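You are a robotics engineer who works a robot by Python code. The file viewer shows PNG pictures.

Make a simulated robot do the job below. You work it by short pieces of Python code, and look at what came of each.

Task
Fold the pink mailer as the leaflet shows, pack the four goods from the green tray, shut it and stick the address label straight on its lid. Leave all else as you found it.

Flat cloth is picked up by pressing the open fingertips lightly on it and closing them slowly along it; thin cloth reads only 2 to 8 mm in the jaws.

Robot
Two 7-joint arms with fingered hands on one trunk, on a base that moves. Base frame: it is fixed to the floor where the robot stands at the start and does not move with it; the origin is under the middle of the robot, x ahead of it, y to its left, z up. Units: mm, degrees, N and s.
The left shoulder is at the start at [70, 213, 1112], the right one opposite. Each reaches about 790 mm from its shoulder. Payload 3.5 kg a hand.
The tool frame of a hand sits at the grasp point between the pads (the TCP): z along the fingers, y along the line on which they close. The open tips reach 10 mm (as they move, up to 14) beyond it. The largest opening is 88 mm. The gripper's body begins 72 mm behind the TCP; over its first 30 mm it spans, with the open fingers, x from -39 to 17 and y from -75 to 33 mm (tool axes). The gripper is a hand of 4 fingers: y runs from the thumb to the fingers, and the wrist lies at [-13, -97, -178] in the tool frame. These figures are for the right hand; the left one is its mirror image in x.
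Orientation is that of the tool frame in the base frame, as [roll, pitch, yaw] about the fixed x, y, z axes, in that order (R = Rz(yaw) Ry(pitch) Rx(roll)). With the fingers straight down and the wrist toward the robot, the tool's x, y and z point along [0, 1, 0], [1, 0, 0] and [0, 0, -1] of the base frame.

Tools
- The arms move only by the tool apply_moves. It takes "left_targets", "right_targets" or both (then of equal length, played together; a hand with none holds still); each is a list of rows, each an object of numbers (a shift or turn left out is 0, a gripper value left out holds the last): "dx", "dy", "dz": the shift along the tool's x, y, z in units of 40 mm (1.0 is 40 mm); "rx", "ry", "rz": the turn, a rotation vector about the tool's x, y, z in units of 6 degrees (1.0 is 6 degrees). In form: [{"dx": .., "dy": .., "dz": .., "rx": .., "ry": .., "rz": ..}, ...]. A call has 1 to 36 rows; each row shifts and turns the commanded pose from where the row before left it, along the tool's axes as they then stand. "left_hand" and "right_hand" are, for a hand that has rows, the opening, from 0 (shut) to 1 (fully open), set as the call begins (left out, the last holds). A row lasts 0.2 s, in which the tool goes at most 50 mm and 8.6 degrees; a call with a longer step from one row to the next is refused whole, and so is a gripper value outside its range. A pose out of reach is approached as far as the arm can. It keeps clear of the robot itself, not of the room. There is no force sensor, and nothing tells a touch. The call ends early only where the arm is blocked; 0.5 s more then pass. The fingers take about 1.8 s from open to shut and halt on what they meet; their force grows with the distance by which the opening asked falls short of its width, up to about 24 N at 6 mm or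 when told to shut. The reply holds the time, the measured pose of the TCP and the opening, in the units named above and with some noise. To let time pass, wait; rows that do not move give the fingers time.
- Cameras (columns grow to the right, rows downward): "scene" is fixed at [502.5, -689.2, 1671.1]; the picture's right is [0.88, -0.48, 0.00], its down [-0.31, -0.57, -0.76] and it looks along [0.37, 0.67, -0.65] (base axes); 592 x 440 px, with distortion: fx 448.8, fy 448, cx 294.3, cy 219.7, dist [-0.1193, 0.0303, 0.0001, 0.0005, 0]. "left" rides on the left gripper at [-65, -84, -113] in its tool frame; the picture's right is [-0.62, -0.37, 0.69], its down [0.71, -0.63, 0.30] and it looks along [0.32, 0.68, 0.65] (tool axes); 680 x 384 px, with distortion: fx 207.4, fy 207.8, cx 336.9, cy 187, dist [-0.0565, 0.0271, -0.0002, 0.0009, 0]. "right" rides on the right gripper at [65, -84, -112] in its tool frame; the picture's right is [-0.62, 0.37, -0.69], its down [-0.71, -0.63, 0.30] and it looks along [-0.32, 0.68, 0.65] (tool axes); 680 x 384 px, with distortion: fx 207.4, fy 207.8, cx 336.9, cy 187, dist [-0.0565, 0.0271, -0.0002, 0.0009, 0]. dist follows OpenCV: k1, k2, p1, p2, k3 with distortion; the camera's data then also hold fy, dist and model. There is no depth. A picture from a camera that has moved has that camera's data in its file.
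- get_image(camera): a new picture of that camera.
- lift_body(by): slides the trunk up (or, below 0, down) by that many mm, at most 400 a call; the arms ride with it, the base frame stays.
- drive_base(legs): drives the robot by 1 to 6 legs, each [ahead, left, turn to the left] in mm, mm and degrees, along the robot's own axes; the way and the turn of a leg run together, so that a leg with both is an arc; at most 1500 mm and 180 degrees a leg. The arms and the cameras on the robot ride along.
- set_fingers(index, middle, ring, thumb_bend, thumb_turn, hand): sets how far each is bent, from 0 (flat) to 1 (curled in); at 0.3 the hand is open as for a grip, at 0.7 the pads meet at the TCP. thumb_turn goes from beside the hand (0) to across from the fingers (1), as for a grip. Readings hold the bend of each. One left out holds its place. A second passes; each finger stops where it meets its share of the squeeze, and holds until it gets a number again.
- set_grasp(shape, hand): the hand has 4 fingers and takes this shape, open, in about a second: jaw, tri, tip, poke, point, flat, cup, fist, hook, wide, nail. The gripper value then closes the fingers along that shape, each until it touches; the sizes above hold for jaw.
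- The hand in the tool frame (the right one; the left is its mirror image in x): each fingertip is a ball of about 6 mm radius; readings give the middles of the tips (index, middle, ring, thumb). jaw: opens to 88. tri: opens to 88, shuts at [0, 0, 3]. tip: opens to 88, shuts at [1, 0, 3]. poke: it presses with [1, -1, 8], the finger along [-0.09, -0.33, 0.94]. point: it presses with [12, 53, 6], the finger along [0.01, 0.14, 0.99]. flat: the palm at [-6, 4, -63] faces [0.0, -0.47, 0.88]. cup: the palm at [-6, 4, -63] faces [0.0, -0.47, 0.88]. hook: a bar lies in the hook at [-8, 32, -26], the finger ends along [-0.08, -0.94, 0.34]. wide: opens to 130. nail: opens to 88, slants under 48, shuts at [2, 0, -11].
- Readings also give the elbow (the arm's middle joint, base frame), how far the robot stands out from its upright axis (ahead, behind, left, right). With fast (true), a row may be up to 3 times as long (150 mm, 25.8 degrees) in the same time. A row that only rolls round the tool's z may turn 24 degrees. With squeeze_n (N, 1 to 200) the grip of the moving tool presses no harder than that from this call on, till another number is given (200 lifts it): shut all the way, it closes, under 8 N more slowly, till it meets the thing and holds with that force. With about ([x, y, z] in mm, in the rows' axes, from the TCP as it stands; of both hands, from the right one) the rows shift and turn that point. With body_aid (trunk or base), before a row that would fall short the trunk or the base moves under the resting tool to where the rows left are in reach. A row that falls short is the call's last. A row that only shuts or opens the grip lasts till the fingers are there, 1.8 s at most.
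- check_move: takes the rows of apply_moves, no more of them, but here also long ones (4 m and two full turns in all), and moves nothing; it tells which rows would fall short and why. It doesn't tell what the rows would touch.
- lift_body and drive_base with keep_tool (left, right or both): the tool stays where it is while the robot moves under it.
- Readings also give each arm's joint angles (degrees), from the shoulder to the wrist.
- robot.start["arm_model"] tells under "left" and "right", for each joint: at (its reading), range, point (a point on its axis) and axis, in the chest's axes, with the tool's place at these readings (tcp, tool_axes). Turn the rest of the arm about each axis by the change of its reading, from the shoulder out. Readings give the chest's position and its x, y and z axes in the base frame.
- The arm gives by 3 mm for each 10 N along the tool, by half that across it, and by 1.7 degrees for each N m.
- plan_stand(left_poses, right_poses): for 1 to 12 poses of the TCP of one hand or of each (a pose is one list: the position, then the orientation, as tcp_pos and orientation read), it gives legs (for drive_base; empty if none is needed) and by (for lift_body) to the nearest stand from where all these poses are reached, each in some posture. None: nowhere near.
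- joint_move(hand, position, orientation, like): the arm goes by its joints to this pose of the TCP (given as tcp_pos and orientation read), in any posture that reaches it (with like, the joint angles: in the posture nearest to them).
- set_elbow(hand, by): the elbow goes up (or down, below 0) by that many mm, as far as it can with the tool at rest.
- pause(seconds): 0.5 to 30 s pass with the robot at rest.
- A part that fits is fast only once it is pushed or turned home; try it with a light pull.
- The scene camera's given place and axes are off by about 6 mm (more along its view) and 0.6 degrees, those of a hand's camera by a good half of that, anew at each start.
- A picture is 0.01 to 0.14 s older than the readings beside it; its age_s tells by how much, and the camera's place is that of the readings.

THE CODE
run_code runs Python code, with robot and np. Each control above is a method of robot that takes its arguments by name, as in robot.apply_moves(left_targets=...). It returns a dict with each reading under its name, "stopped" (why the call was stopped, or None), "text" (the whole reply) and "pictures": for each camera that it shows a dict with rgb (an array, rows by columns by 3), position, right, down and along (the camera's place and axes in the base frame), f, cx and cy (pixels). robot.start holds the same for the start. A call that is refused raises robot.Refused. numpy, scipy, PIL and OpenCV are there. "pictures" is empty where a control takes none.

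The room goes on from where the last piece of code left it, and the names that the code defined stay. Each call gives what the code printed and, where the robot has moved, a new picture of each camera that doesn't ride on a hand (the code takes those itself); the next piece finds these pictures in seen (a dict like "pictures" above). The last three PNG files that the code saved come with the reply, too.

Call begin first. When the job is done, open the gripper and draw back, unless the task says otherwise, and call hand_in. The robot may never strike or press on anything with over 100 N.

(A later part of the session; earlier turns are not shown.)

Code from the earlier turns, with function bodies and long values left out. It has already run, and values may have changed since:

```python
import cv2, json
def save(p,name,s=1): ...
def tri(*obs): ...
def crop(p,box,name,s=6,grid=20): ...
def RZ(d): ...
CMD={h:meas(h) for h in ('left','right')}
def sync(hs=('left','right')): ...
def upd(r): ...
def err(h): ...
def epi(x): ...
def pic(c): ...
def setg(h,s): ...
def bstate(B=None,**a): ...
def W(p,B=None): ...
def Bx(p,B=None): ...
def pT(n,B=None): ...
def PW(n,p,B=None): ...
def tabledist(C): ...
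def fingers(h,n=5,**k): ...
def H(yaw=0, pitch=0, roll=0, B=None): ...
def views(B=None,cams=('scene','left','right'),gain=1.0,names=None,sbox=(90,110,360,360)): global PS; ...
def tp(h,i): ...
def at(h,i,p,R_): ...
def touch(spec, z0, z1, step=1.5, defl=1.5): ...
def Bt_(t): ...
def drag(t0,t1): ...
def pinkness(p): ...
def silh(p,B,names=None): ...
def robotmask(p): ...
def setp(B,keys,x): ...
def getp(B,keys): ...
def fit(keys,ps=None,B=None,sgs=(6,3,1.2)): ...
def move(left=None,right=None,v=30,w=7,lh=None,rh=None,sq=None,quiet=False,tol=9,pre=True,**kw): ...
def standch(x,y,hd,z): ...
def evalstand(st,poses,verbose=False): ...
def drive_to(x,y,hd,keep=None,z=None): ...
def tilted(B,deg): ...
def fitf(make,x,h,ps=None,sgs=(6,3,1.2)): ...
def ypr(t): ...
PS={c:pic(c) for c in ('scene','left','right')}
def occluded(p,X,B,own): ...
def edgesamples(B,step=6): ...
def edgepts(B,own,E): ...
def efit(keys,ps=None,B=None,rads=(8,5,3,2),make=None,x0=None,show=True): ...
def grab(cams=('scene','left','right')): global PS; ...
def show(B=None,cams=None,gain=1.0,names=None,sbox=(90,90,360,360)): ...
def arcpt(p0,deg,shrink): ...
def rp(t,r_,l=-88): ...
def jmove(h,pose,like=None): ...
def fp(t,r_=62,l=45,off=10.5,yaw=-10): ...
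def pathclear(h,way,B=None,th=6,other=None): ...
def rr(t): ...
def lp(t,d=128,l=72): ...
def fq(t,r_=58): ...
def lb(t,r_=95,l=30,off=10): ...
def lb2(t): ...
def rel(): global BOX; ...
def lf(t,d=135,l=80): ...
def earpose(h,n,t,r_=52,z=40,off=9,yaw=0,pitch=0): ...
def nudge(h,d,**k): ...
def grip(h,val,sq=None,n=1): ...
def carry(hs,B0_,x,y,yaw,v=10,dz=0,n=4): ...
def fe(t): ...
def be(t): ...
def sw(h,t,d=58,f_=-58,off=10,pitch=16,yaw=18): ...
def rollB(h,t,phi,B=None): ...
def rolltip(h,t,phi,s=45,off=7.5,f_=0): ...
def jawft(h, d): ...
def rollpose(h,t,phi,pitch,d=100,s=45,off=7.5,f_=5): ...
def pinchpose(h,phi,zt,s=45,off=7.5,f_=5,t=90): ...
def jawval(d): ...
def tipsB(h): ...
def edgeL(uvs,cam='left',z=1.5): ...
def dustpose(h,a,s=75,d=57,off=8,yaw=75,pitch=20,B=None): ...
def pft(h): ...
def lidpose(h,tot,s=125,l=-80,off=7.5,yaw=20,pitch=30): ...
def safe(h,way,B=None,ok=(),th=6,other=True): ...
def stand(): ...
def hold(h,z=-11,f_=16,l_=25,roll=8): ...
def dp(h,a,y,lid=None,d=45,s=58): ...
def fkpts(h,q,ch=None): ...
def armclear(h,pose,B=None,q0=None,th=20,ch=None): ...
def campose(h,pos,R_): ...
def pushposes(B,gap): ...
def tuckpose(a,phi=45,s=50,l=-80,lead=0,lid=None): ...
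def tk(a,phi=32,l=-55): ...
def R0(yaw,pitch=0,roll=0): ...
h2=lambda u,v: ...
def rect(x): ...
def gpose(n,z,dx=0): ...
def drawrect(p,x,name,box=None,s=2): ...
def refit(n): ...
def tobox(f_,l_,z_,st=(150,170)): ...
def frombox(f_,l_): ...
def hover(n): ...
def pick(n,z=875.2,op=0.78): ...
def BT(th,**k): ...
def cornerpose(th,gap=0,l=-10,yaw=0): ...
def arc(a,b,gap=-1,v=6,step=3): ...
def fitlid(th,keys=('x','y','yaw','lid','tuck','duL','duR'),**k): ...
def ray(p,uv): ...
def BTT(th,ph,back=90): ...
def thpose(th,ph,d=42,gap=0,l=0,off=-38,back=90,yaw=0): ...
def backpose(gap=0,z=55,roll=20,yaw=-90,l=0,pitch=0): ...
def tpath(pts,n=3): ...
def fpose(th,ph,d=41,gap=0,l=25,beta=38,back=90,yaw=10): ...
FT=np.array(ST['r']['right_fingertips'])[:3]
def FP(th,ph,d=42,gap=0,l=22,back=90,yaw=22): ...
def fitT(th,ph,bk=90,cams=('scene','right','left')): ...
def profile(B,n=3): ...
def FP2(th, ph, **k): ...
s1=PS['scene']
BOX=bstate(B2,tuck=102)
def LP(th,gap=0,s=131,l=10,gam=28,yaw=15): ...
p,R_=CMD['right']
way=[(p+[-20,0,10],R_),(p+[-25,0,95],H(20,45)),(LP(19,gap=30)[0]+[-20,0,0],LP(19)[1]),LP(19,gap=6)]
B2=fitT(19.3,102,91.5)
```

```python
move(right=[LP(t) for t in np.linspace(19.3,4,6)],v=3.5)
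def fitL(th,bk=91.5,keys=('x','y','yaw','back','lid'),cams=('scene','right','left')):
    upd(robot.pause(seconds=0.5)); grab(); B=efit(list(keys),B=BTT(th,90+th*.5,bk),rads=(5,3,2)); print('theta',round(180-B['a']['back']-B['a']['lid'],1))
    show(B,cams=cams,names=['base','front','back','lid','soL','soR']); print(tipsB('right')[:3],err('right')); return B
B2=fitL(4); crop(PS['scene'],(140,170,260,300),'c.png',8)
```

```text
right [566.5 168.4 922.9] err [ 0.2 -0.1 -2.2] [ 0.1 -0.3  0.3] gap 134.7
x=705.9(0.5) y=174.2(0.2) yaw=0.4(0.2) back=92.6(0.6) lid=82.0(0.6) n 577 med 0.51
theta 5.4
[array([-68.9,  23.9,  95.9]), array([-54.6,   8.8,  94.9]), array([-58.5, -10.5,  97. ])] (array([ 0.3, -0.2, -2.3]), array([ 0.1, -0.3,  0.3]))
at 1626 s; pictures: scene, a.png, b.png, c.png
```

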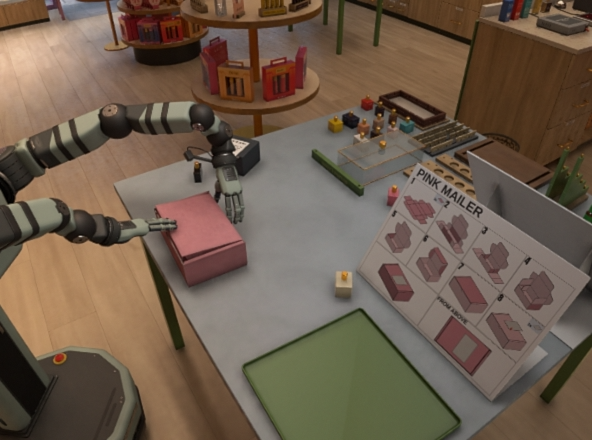

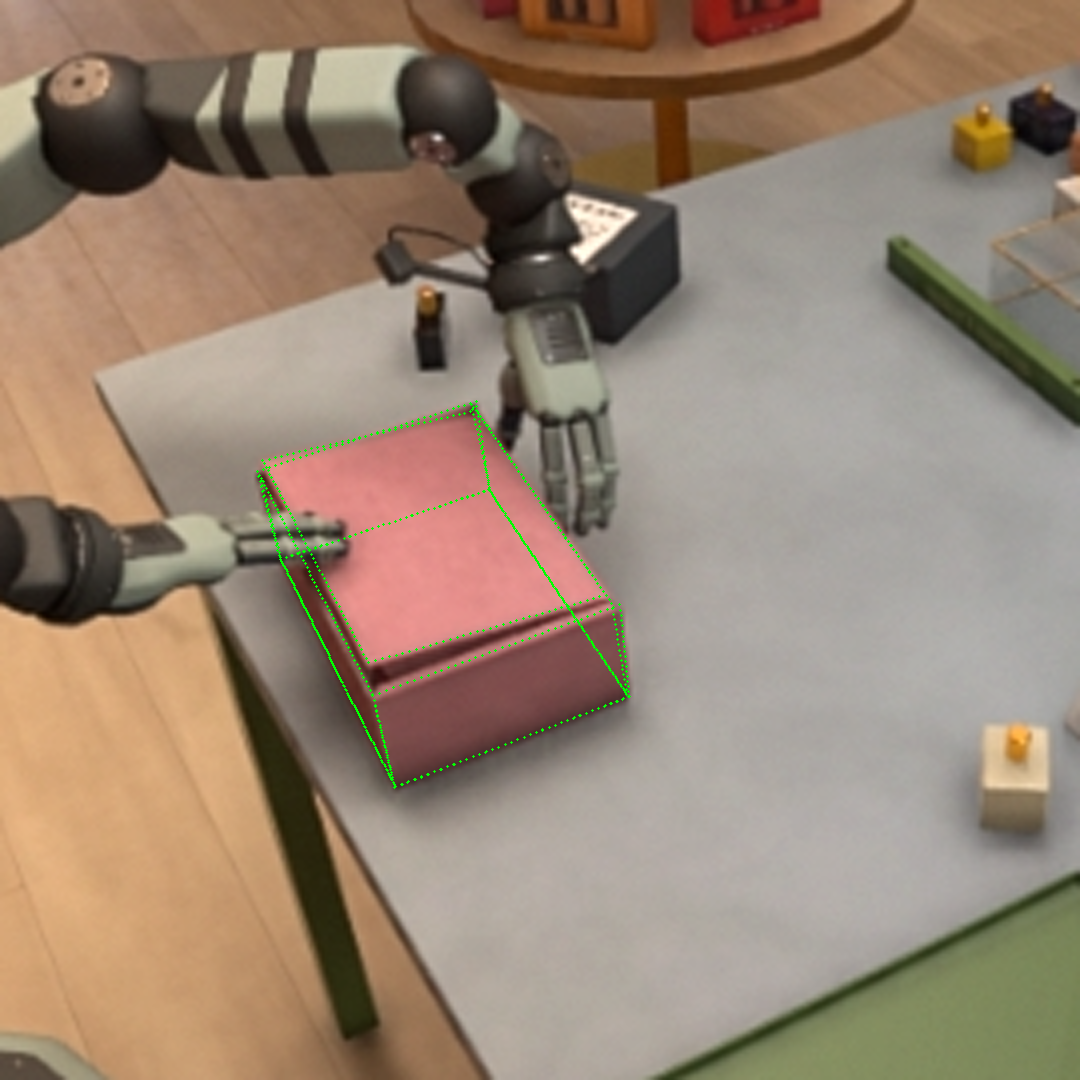

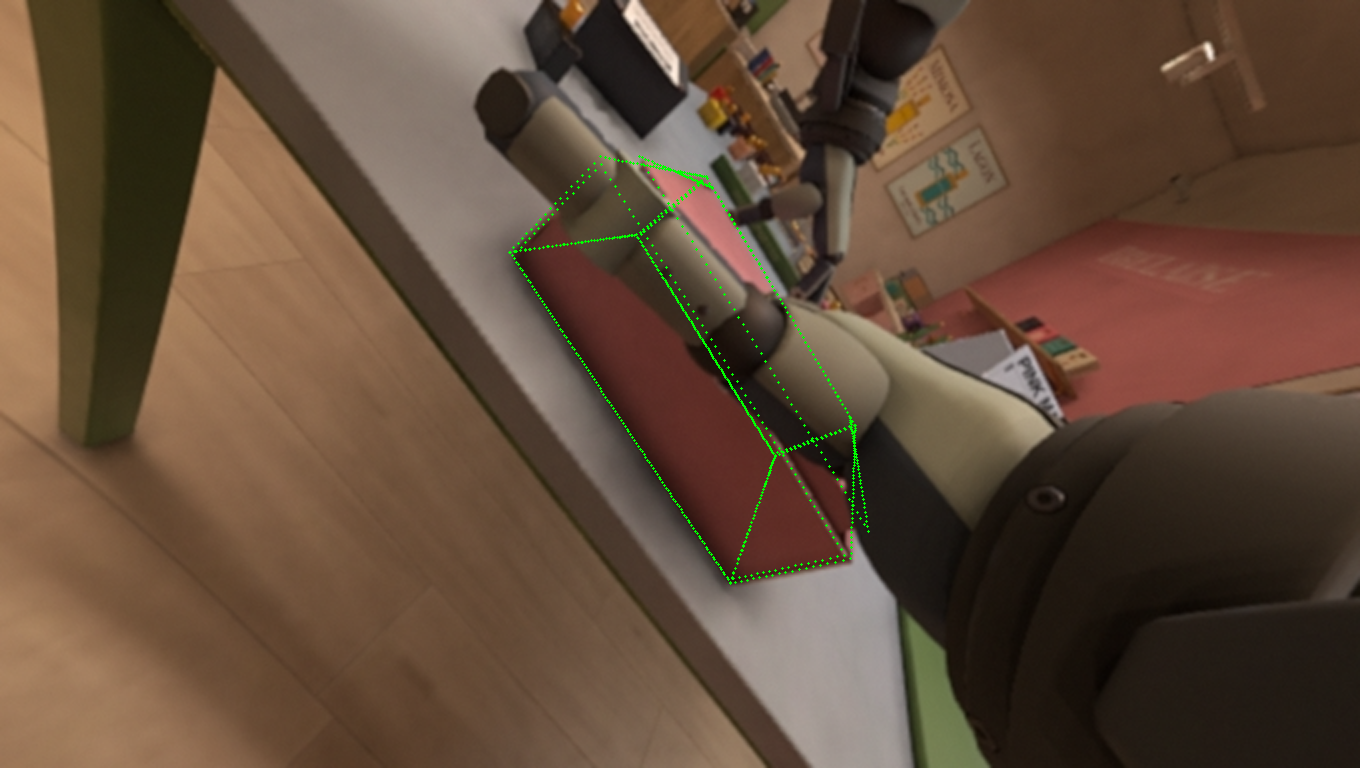

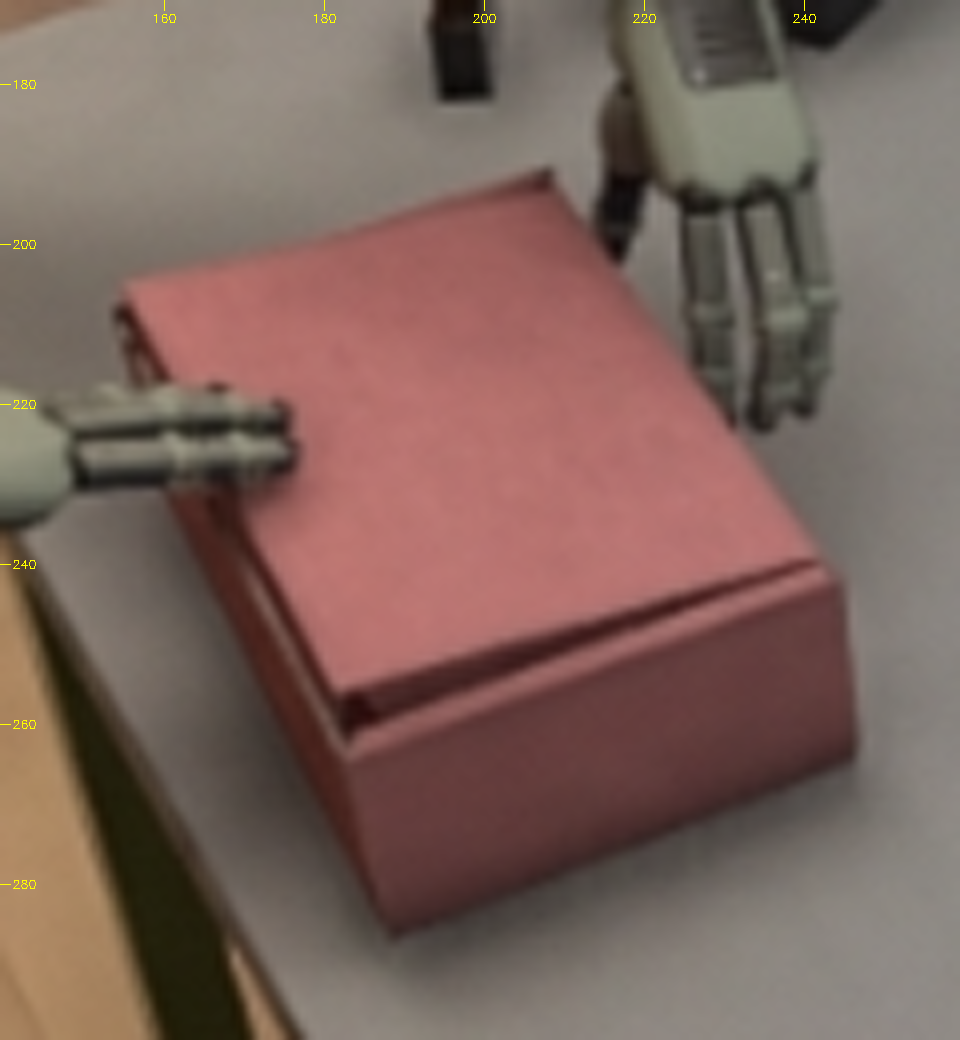

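```python
nudge('left',RZ(BOX['yaw'])@[15,0,0],v=3)
move(right=[LP(t) for t in np.linspace(4,-1.2,4)],v=2.5)
B2=fitL(0,bk=90.5); crop(PS['scene'],(140,170,260,300),'b.png',8); save(PS['left'],'c.png',2)
```

```text
left [805.8 211.3 920. ] err [-1.3  1.6 -0.4] [ 0.3  0.4 -0.4] gap 86.9
right [565.4 167.2 912. ] err [ 0.1 -1.3 -1.3] [ 0.  -0.5  0.2] gap 134.7
x=705.2(0.6) y=173.9(0.2) yaw=0.5(0.2) back=90.8(0.5) lid=87.8(0.5) n 617 med 0.5
theta 1.4
[array([-71.5,  23.5,  85.4]), array([-55.8,   7.6,  84.2]), array([-59.8, -11.7,  86.3])] (array([ 0.1, -1.3, -1.4]), array([ 0. , -0.4,  0.2]))
at 1630 s; pictures: scene, a.png, b.png, c.png
```

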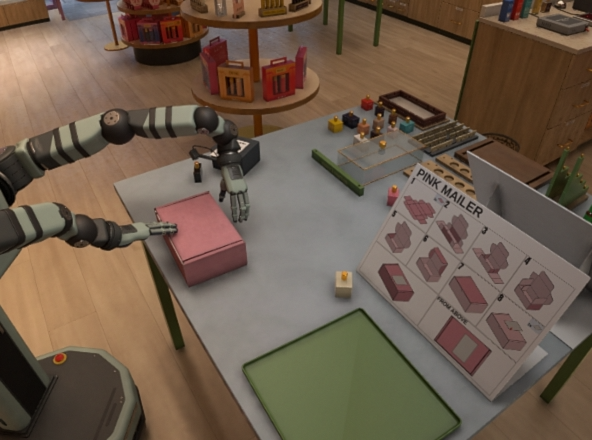

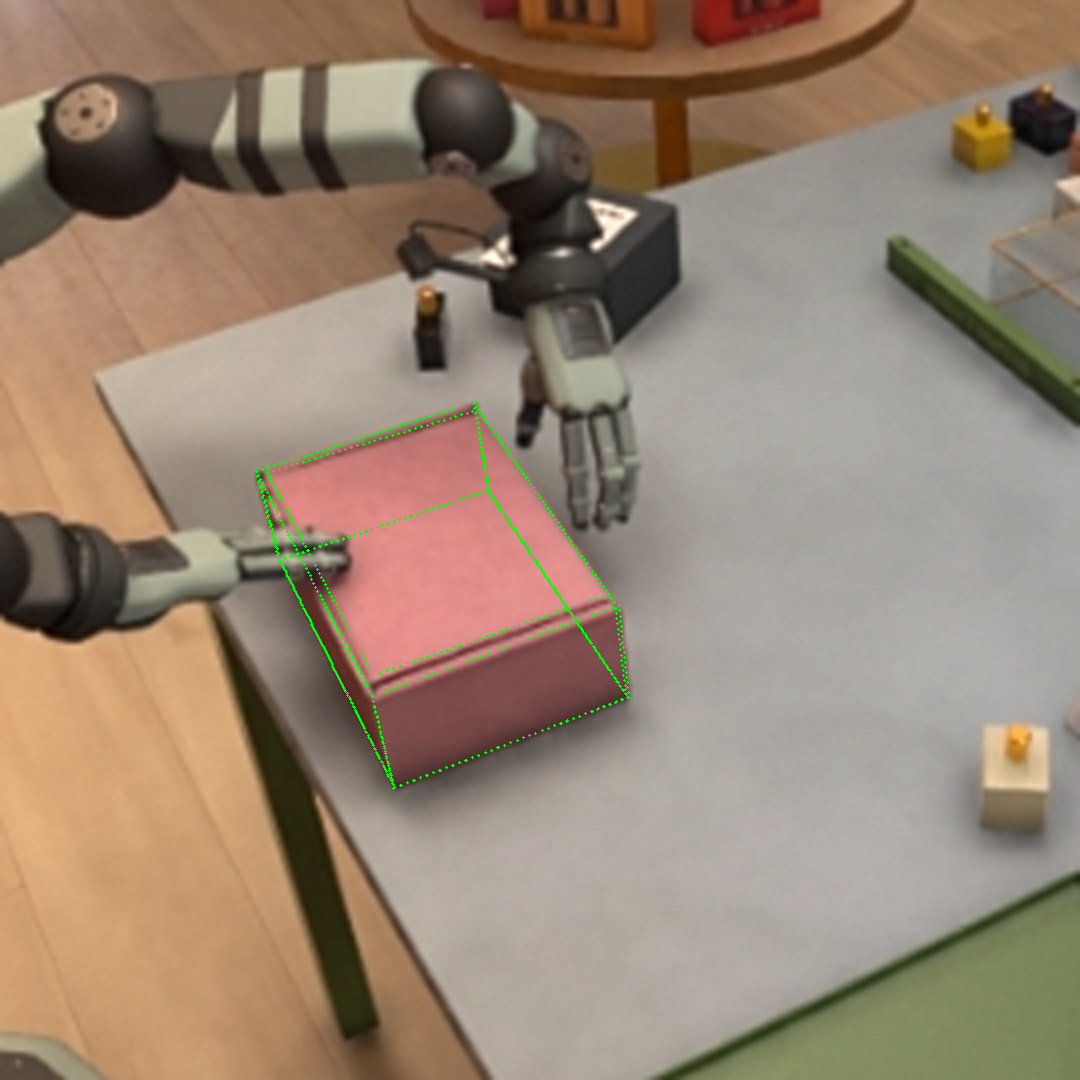

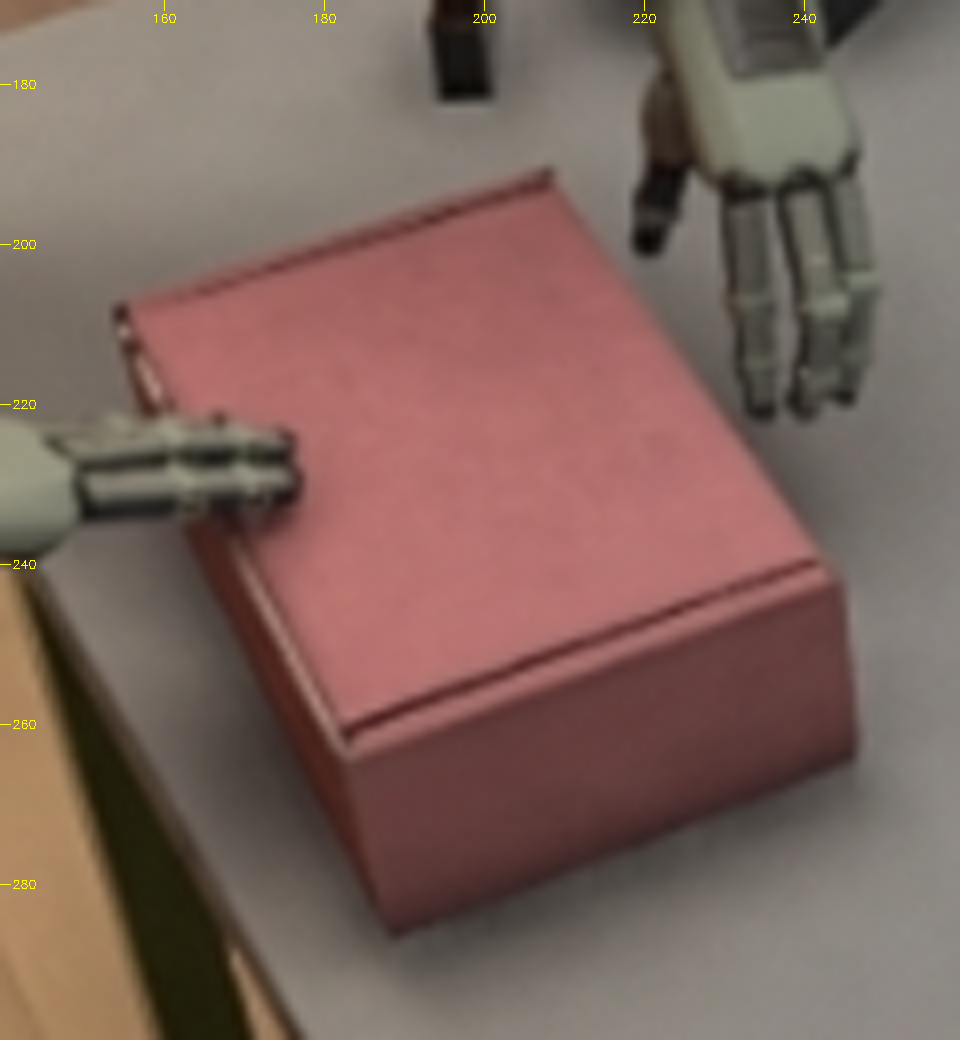

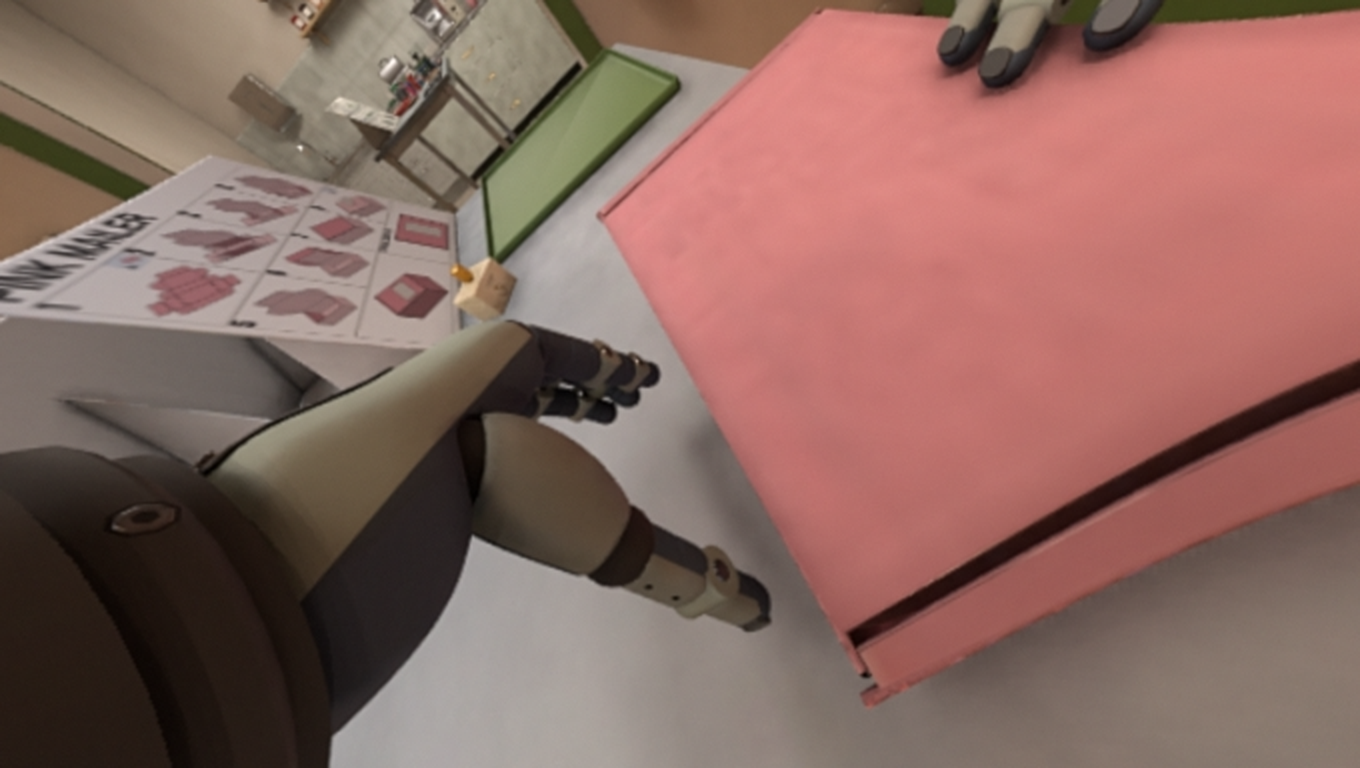

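```python
nudge('right',[0,0,-3],v=1.5); B2=fitL(0,bk=90.5); s1=PS['left']
nudge('right',[0,0,25],v=4)
way=[(W([-190,-70,170]),H(15,5))]; print(safe('right',way,BTT(0,90))); move(right=way,v=16)
BOX=bstate(B2,tuck=90)
Lv=campose('left',W([-70,260,120]),H(-45,25))
way=[(CMD['left'][0]+[0,20,90],CMD['left'][1]),(W([40,190,150]),H(-55,10)),Lv]
print(safe('left',way),Bx(Lv[0])); move(left=way,v=18)
B2=fitL(0,bk=90.5); save(PS['left'],'c.png',2); save(PS['right'],'b.png',2)
```

```text
right [566.5 169.  909.9] err [ 1.2  0.5 -0.4] [ 0.  -0.5  0.2] gap 134.6
x=705.4(0.4) y=173.7(0.2) yaw=0.6(0.2) back=91.1(0.3) lid=88.7(0.3) n 669 med 0.49
theta 0.2
[array([-70.5,  25.3,  83.4]), array([-54.9,   9.5,  82.2]), array([-58.8,  -9.8,  84.3])] (array([ 1.1,  0.6, -0.5]), array([ 0. , -0.5,  0.2]))
right [565.3 169.1 934.1] err [-0.   0.6 -1.2] [ 0.1 -0.2  0.3] gap 134.6
{}
right [ 515.7  102.1 1030. ] err [-0.7 -0.1 -1.5] [ 0.  -0.1  0.2] gap 134.6
{} [ 63.4 218.5  53.5]
left [765.5 394.  916.4] err [-1.2  1.2  1.4] [ 0.3  0.  -0.5] gap 86.9
x=705.3(0.6) y=173.8(0.4) yaw=-0.1(0.3) back=95.8(0.6) lid=85.1(0.8) n 717 med 0.52
theta -0.9
[array([-118. ,  -37.4,  195.7]), array([-104. ,  -53.3,  193.7]), array([-106.3,  -72.9,  196.7])] (array([-0.6,  1.7, -0.4]), array([ 0. , -0. ,  0.4]))
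at 1641 s; pictures: scene, a.png, c.png, b.png
```

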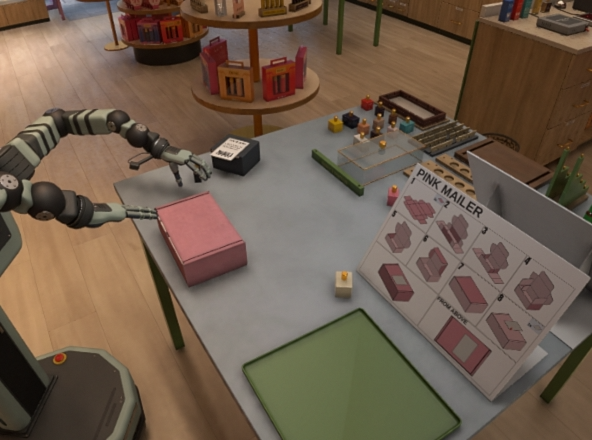

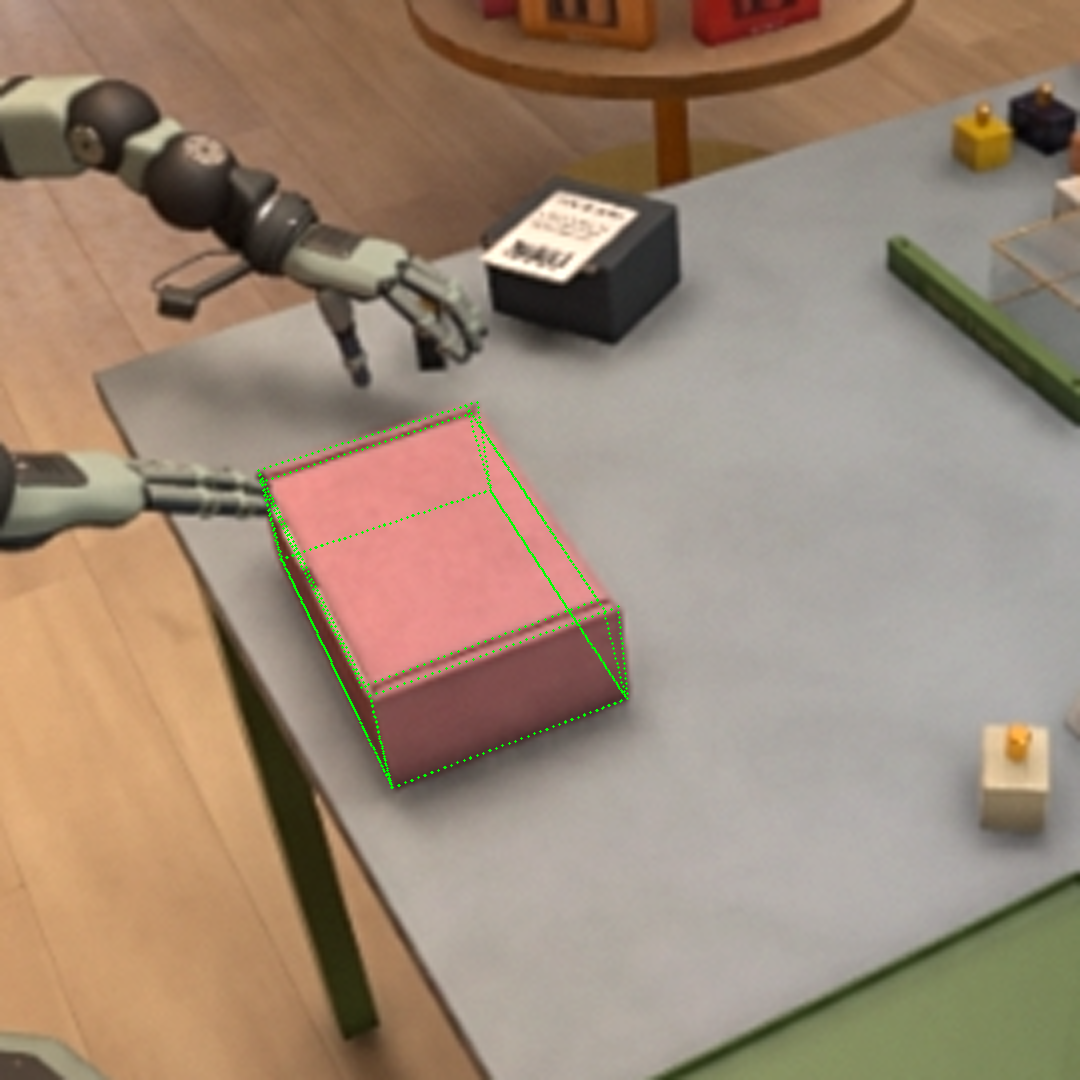

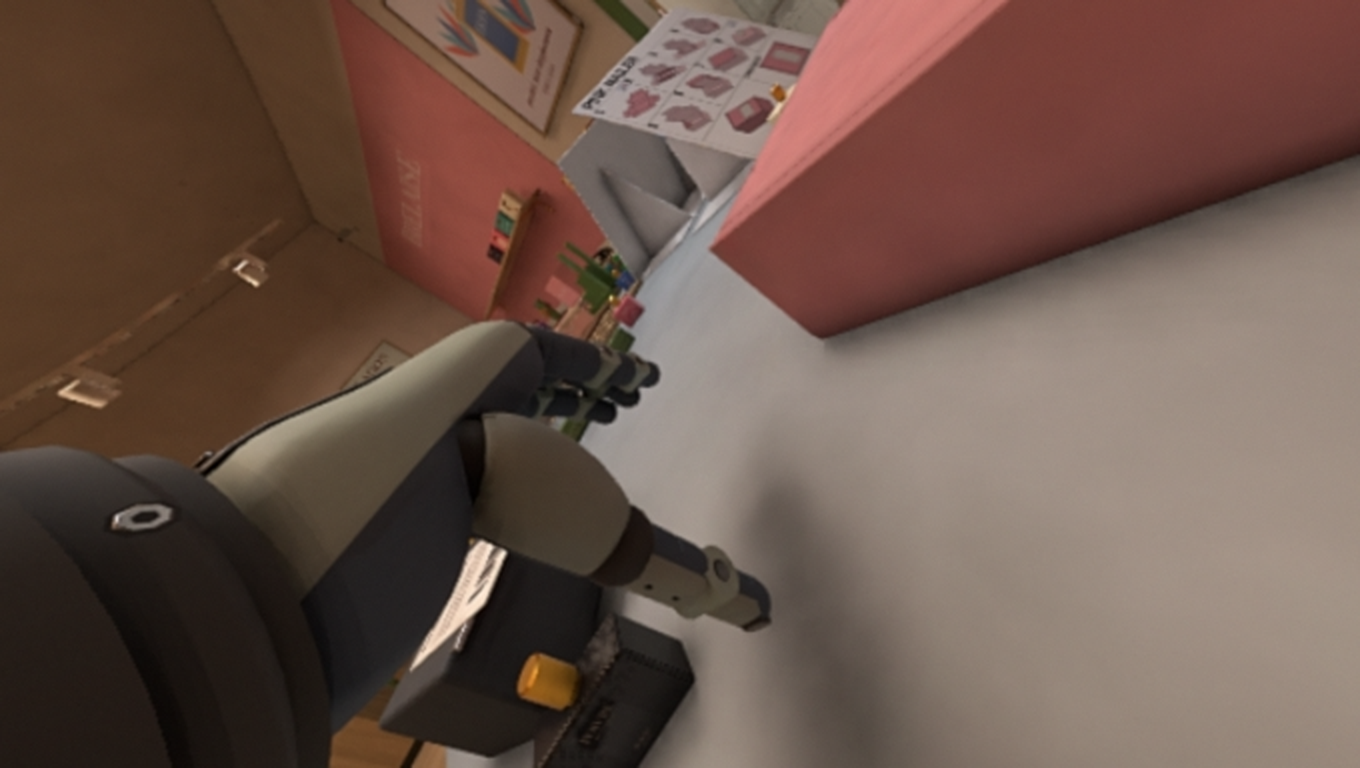

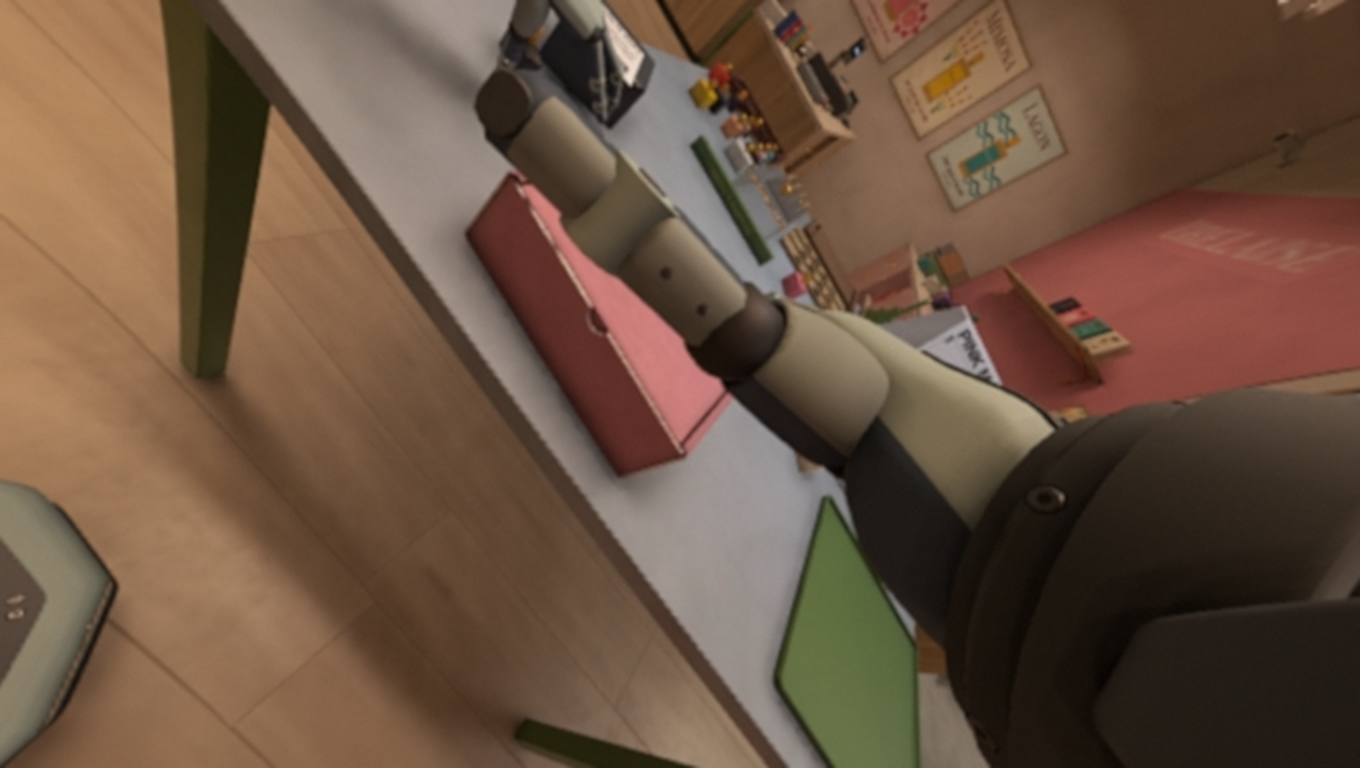

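```python
BOX=efit(['x','y','yaw'],B=BTT(0,90,90.5),rads=(3,2))
move(left=(CMD['left'][0]+[-10,-10,110],R0(-35,10)),v=18)
move(right=(W([-150,-200,170]),H(10,0)),v=20)
setg('right','jaw'); grip('right',1.0,sq=200,n=4)
drive_to(170,230,0,keep='both',z=1150)
LV=[]
for cam,R_ in [((760,430,1120),R0(10)),((790,500,1090),R0(-15,0)),((840,370,1090),R0(25,0))]:
    ps=campose('left',cam,R_); print(ps[0].round(),safe('left',[ps],th=10),evalstand(stand(),[('left',ps)]))
    move(left=ps,v=18); upd(robot.pause(seconds=0.5)); LV.append(pic('left'))
for p,n in zip(LV,'abc'): save(p,n+'.png',2)
```

```text
x=704.3(0.6) y=173.9(0.5) yaw=0.1(0.3) n 624 med 0.53
left [ 754.9  384.3 1025.8] err [-1.8  1.5  0.8] [ 0.2  0.3 -0.3] gap 86.9
right [ 555.3  -26.  1031.2] err [ 0.9  0.2 -0.3] [ 0.1 -0.4  0.5] gap 134.6
right gap 80.4 [[4.5, 50.0, 2.5], [-9.1, 49.3, 3.9], [-23.3, 51.1, 1.3], [0.2, -49.9, 0.5]]
 [168.1, 229.9, 0.1] [172.0, 230.4, 1149.1] [('left', array([ 0.6, -1.5,  0.8])), ('right', array([-0.1, -0.1, -1. ]))]
[ 831.  509. 1008.] {} 20.182274516375628
left [ 831.1  510.7 1006.8] err [-0.3  2.1 -0.7] [-0.1 -0.3  0. ] gap 86.9
[888. 541. 978.] {} 7.806784110065074
left [887.5 542.5 976.1] err [-0.5  1.5 -1.4] [ 0.  -0.2 -0.1] gap 86.9
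Traceback (most recent call last):
  File "code208", line 8, in <module>
    ps=campose('left',cam,R_); print(ps[0].round(),safe('left',[ps],th=10),evalstand(stand(),[('left',ps)]))
                                                   ~~~~^^^^^^^^^^^^^^^^^^^
  File "code119", line 7, in safe
    if bad: raise RuntimeError('not clear '+str(bad))
            ^^^^^^^^^^^^^^^^^^^^^^^^^^^^^^^^^^^^^^^^^
RuntimeError: not clear {'printer': ('index', 24.5, 0.5)}
at 1664 s; pictures: scene
```

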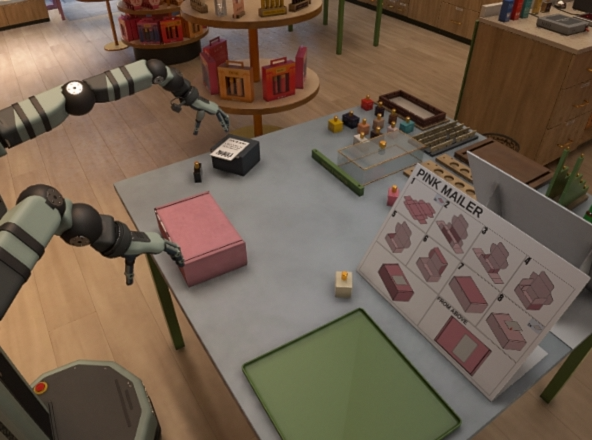

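```python
for p,n in zip(LV,'ab'): save(p,n+'.png',2)
crop(pic('scene'),(185,125,275,195),'c.png',12,10)
```

```text
at 1666 s; pictures: a.png, b.png, c.png
```

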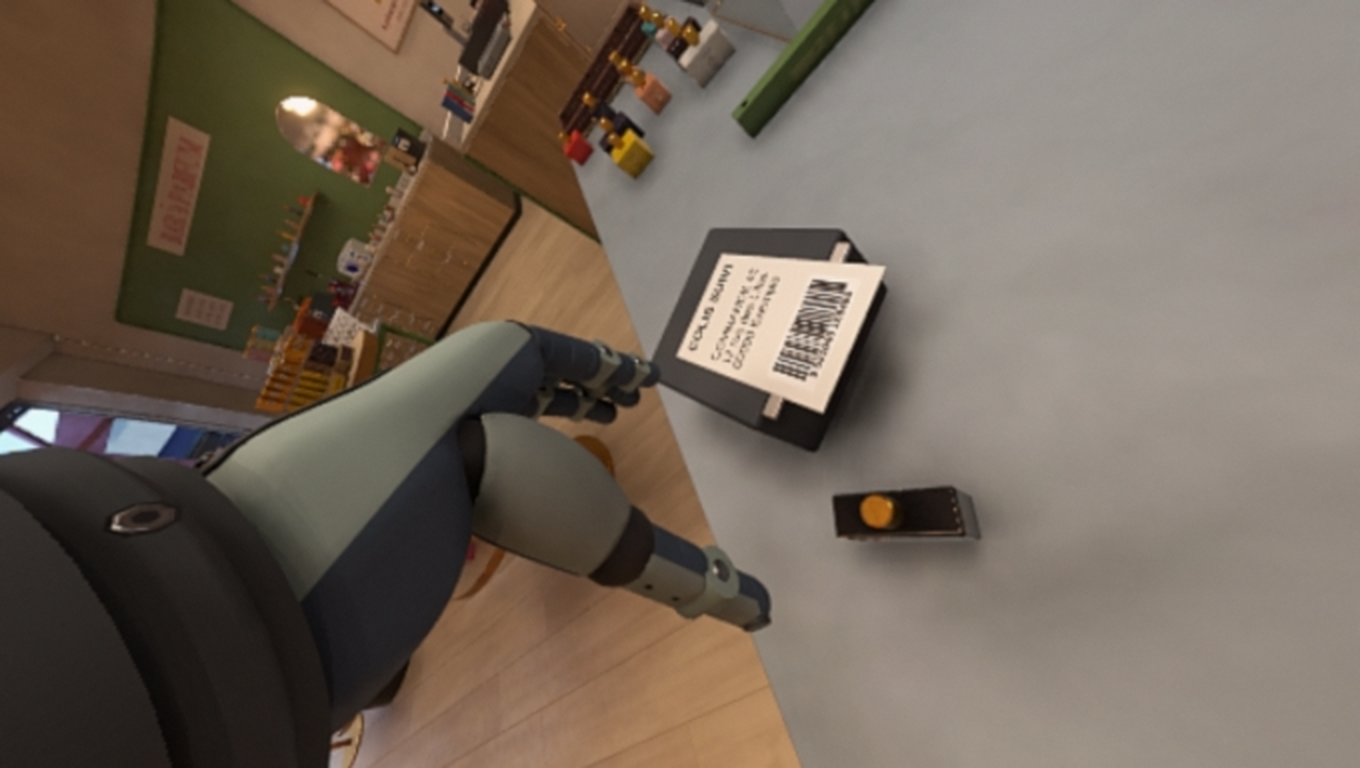

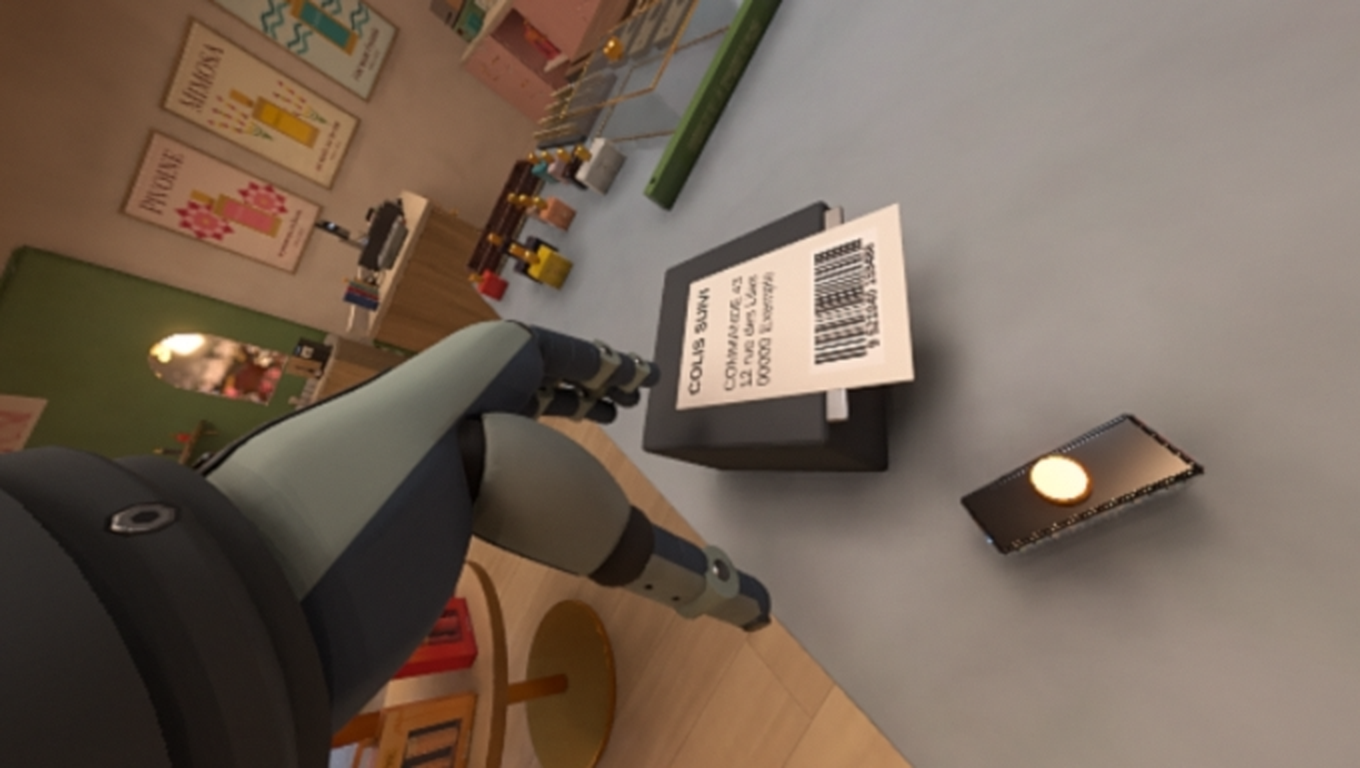

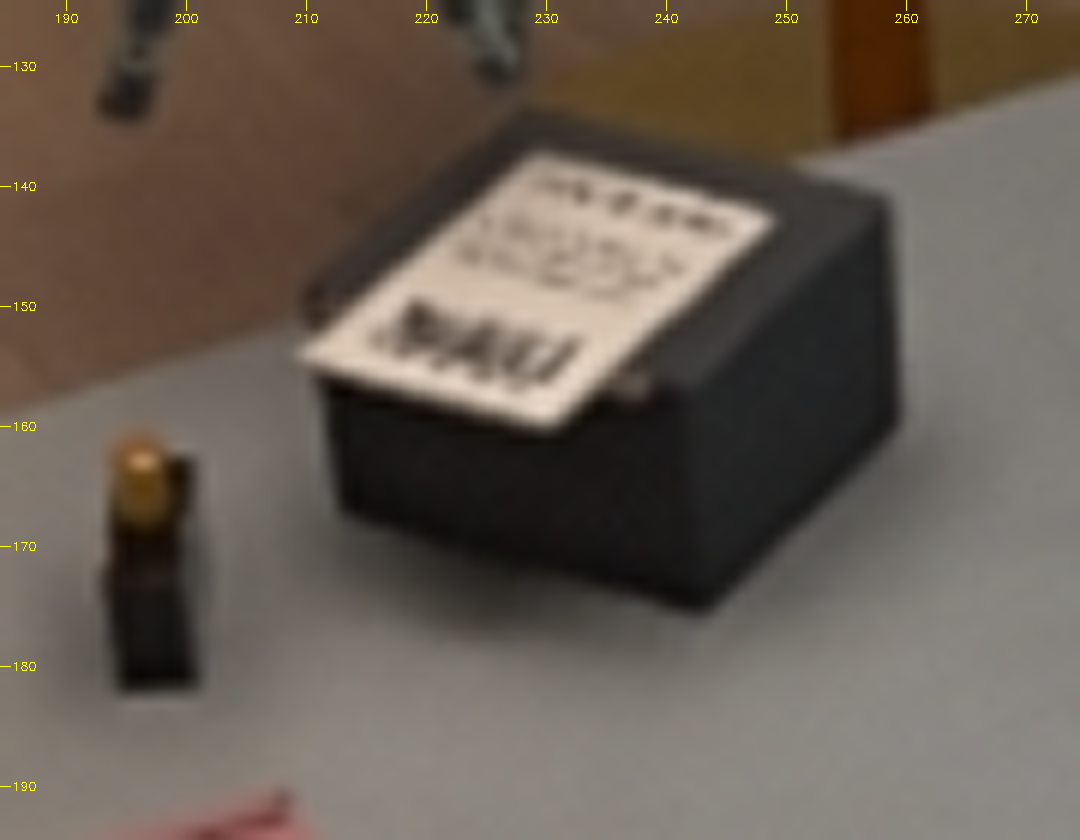

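```python
ps=campose('left',(830,350,1125),R0(25,5)); way=[(CMD['left'][0]+[-10,0,40],CMD['left'][1]),ps]
print(safe('left',way,th=10)); move(left=way,v=18); upd(robot.pause(seconds=0.5)); LV.append(pic('left')); SC=pic('scene')
def quad(p,seed,thr=150):
    im=p['rgb'].astype('f'); g=im.mean(2); 
    s=4; G_=cv2.resize(g,None,fx=s,fy=s,interpolation=cv2.INTER_CUBIC); m=(G_>thr).astype(np.uint8)
    m=cv2.morphologyEx(m,cv2.MORPH_OPEN,np.ones((5,5)))
    n,lab=cv2.connectedComponents(m); k=lab[int(seed[1]*s),int(seed[0]*s)]
    c=max(cv2.findContours((lab==k).astype(np.uint8),cv2.RETR_EXTERNAL,cv2.CHAIN_APPROX_NONE)[0],key=len)[:,0]
    return (c+.5)/s-.5
A=[(LV[0],[(442.5,133.5),(411.5,206),(338.8,178),(361,126.5)]),(LV[1],[(449,102),(456.5,190),(338.5,204.5),(345.5,141.5)]),(SC,[(230.3,160),(208.5,153.6),(228.8,136.3),(249,142)])]
C=[tri(*[(p,uv[i]) for p,uv in A]) for i in range(4)]; print(C)
save(LV[2],'a.png',2)
```

```text
{}
left [ 887.2  449.6 1018.6] err [-0.1  1.2 -1.6] [-0.1 -0.3  0. ] gap 86.9
[(array([895.8, 413.1, 934.4]), [0.7, 0.7, 1.4]), (array([849.7, 475.5, 938. ]), [1.3, 1.0, 1.1]), (array([943.7, 540.9, 937.8]), [2.6, 1.2, 3.6]), (array([988.5, 478.6, 936.4]), [1.2, 0.7, 1.9])]
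at 1673 s; pictures: scene, a.png
```

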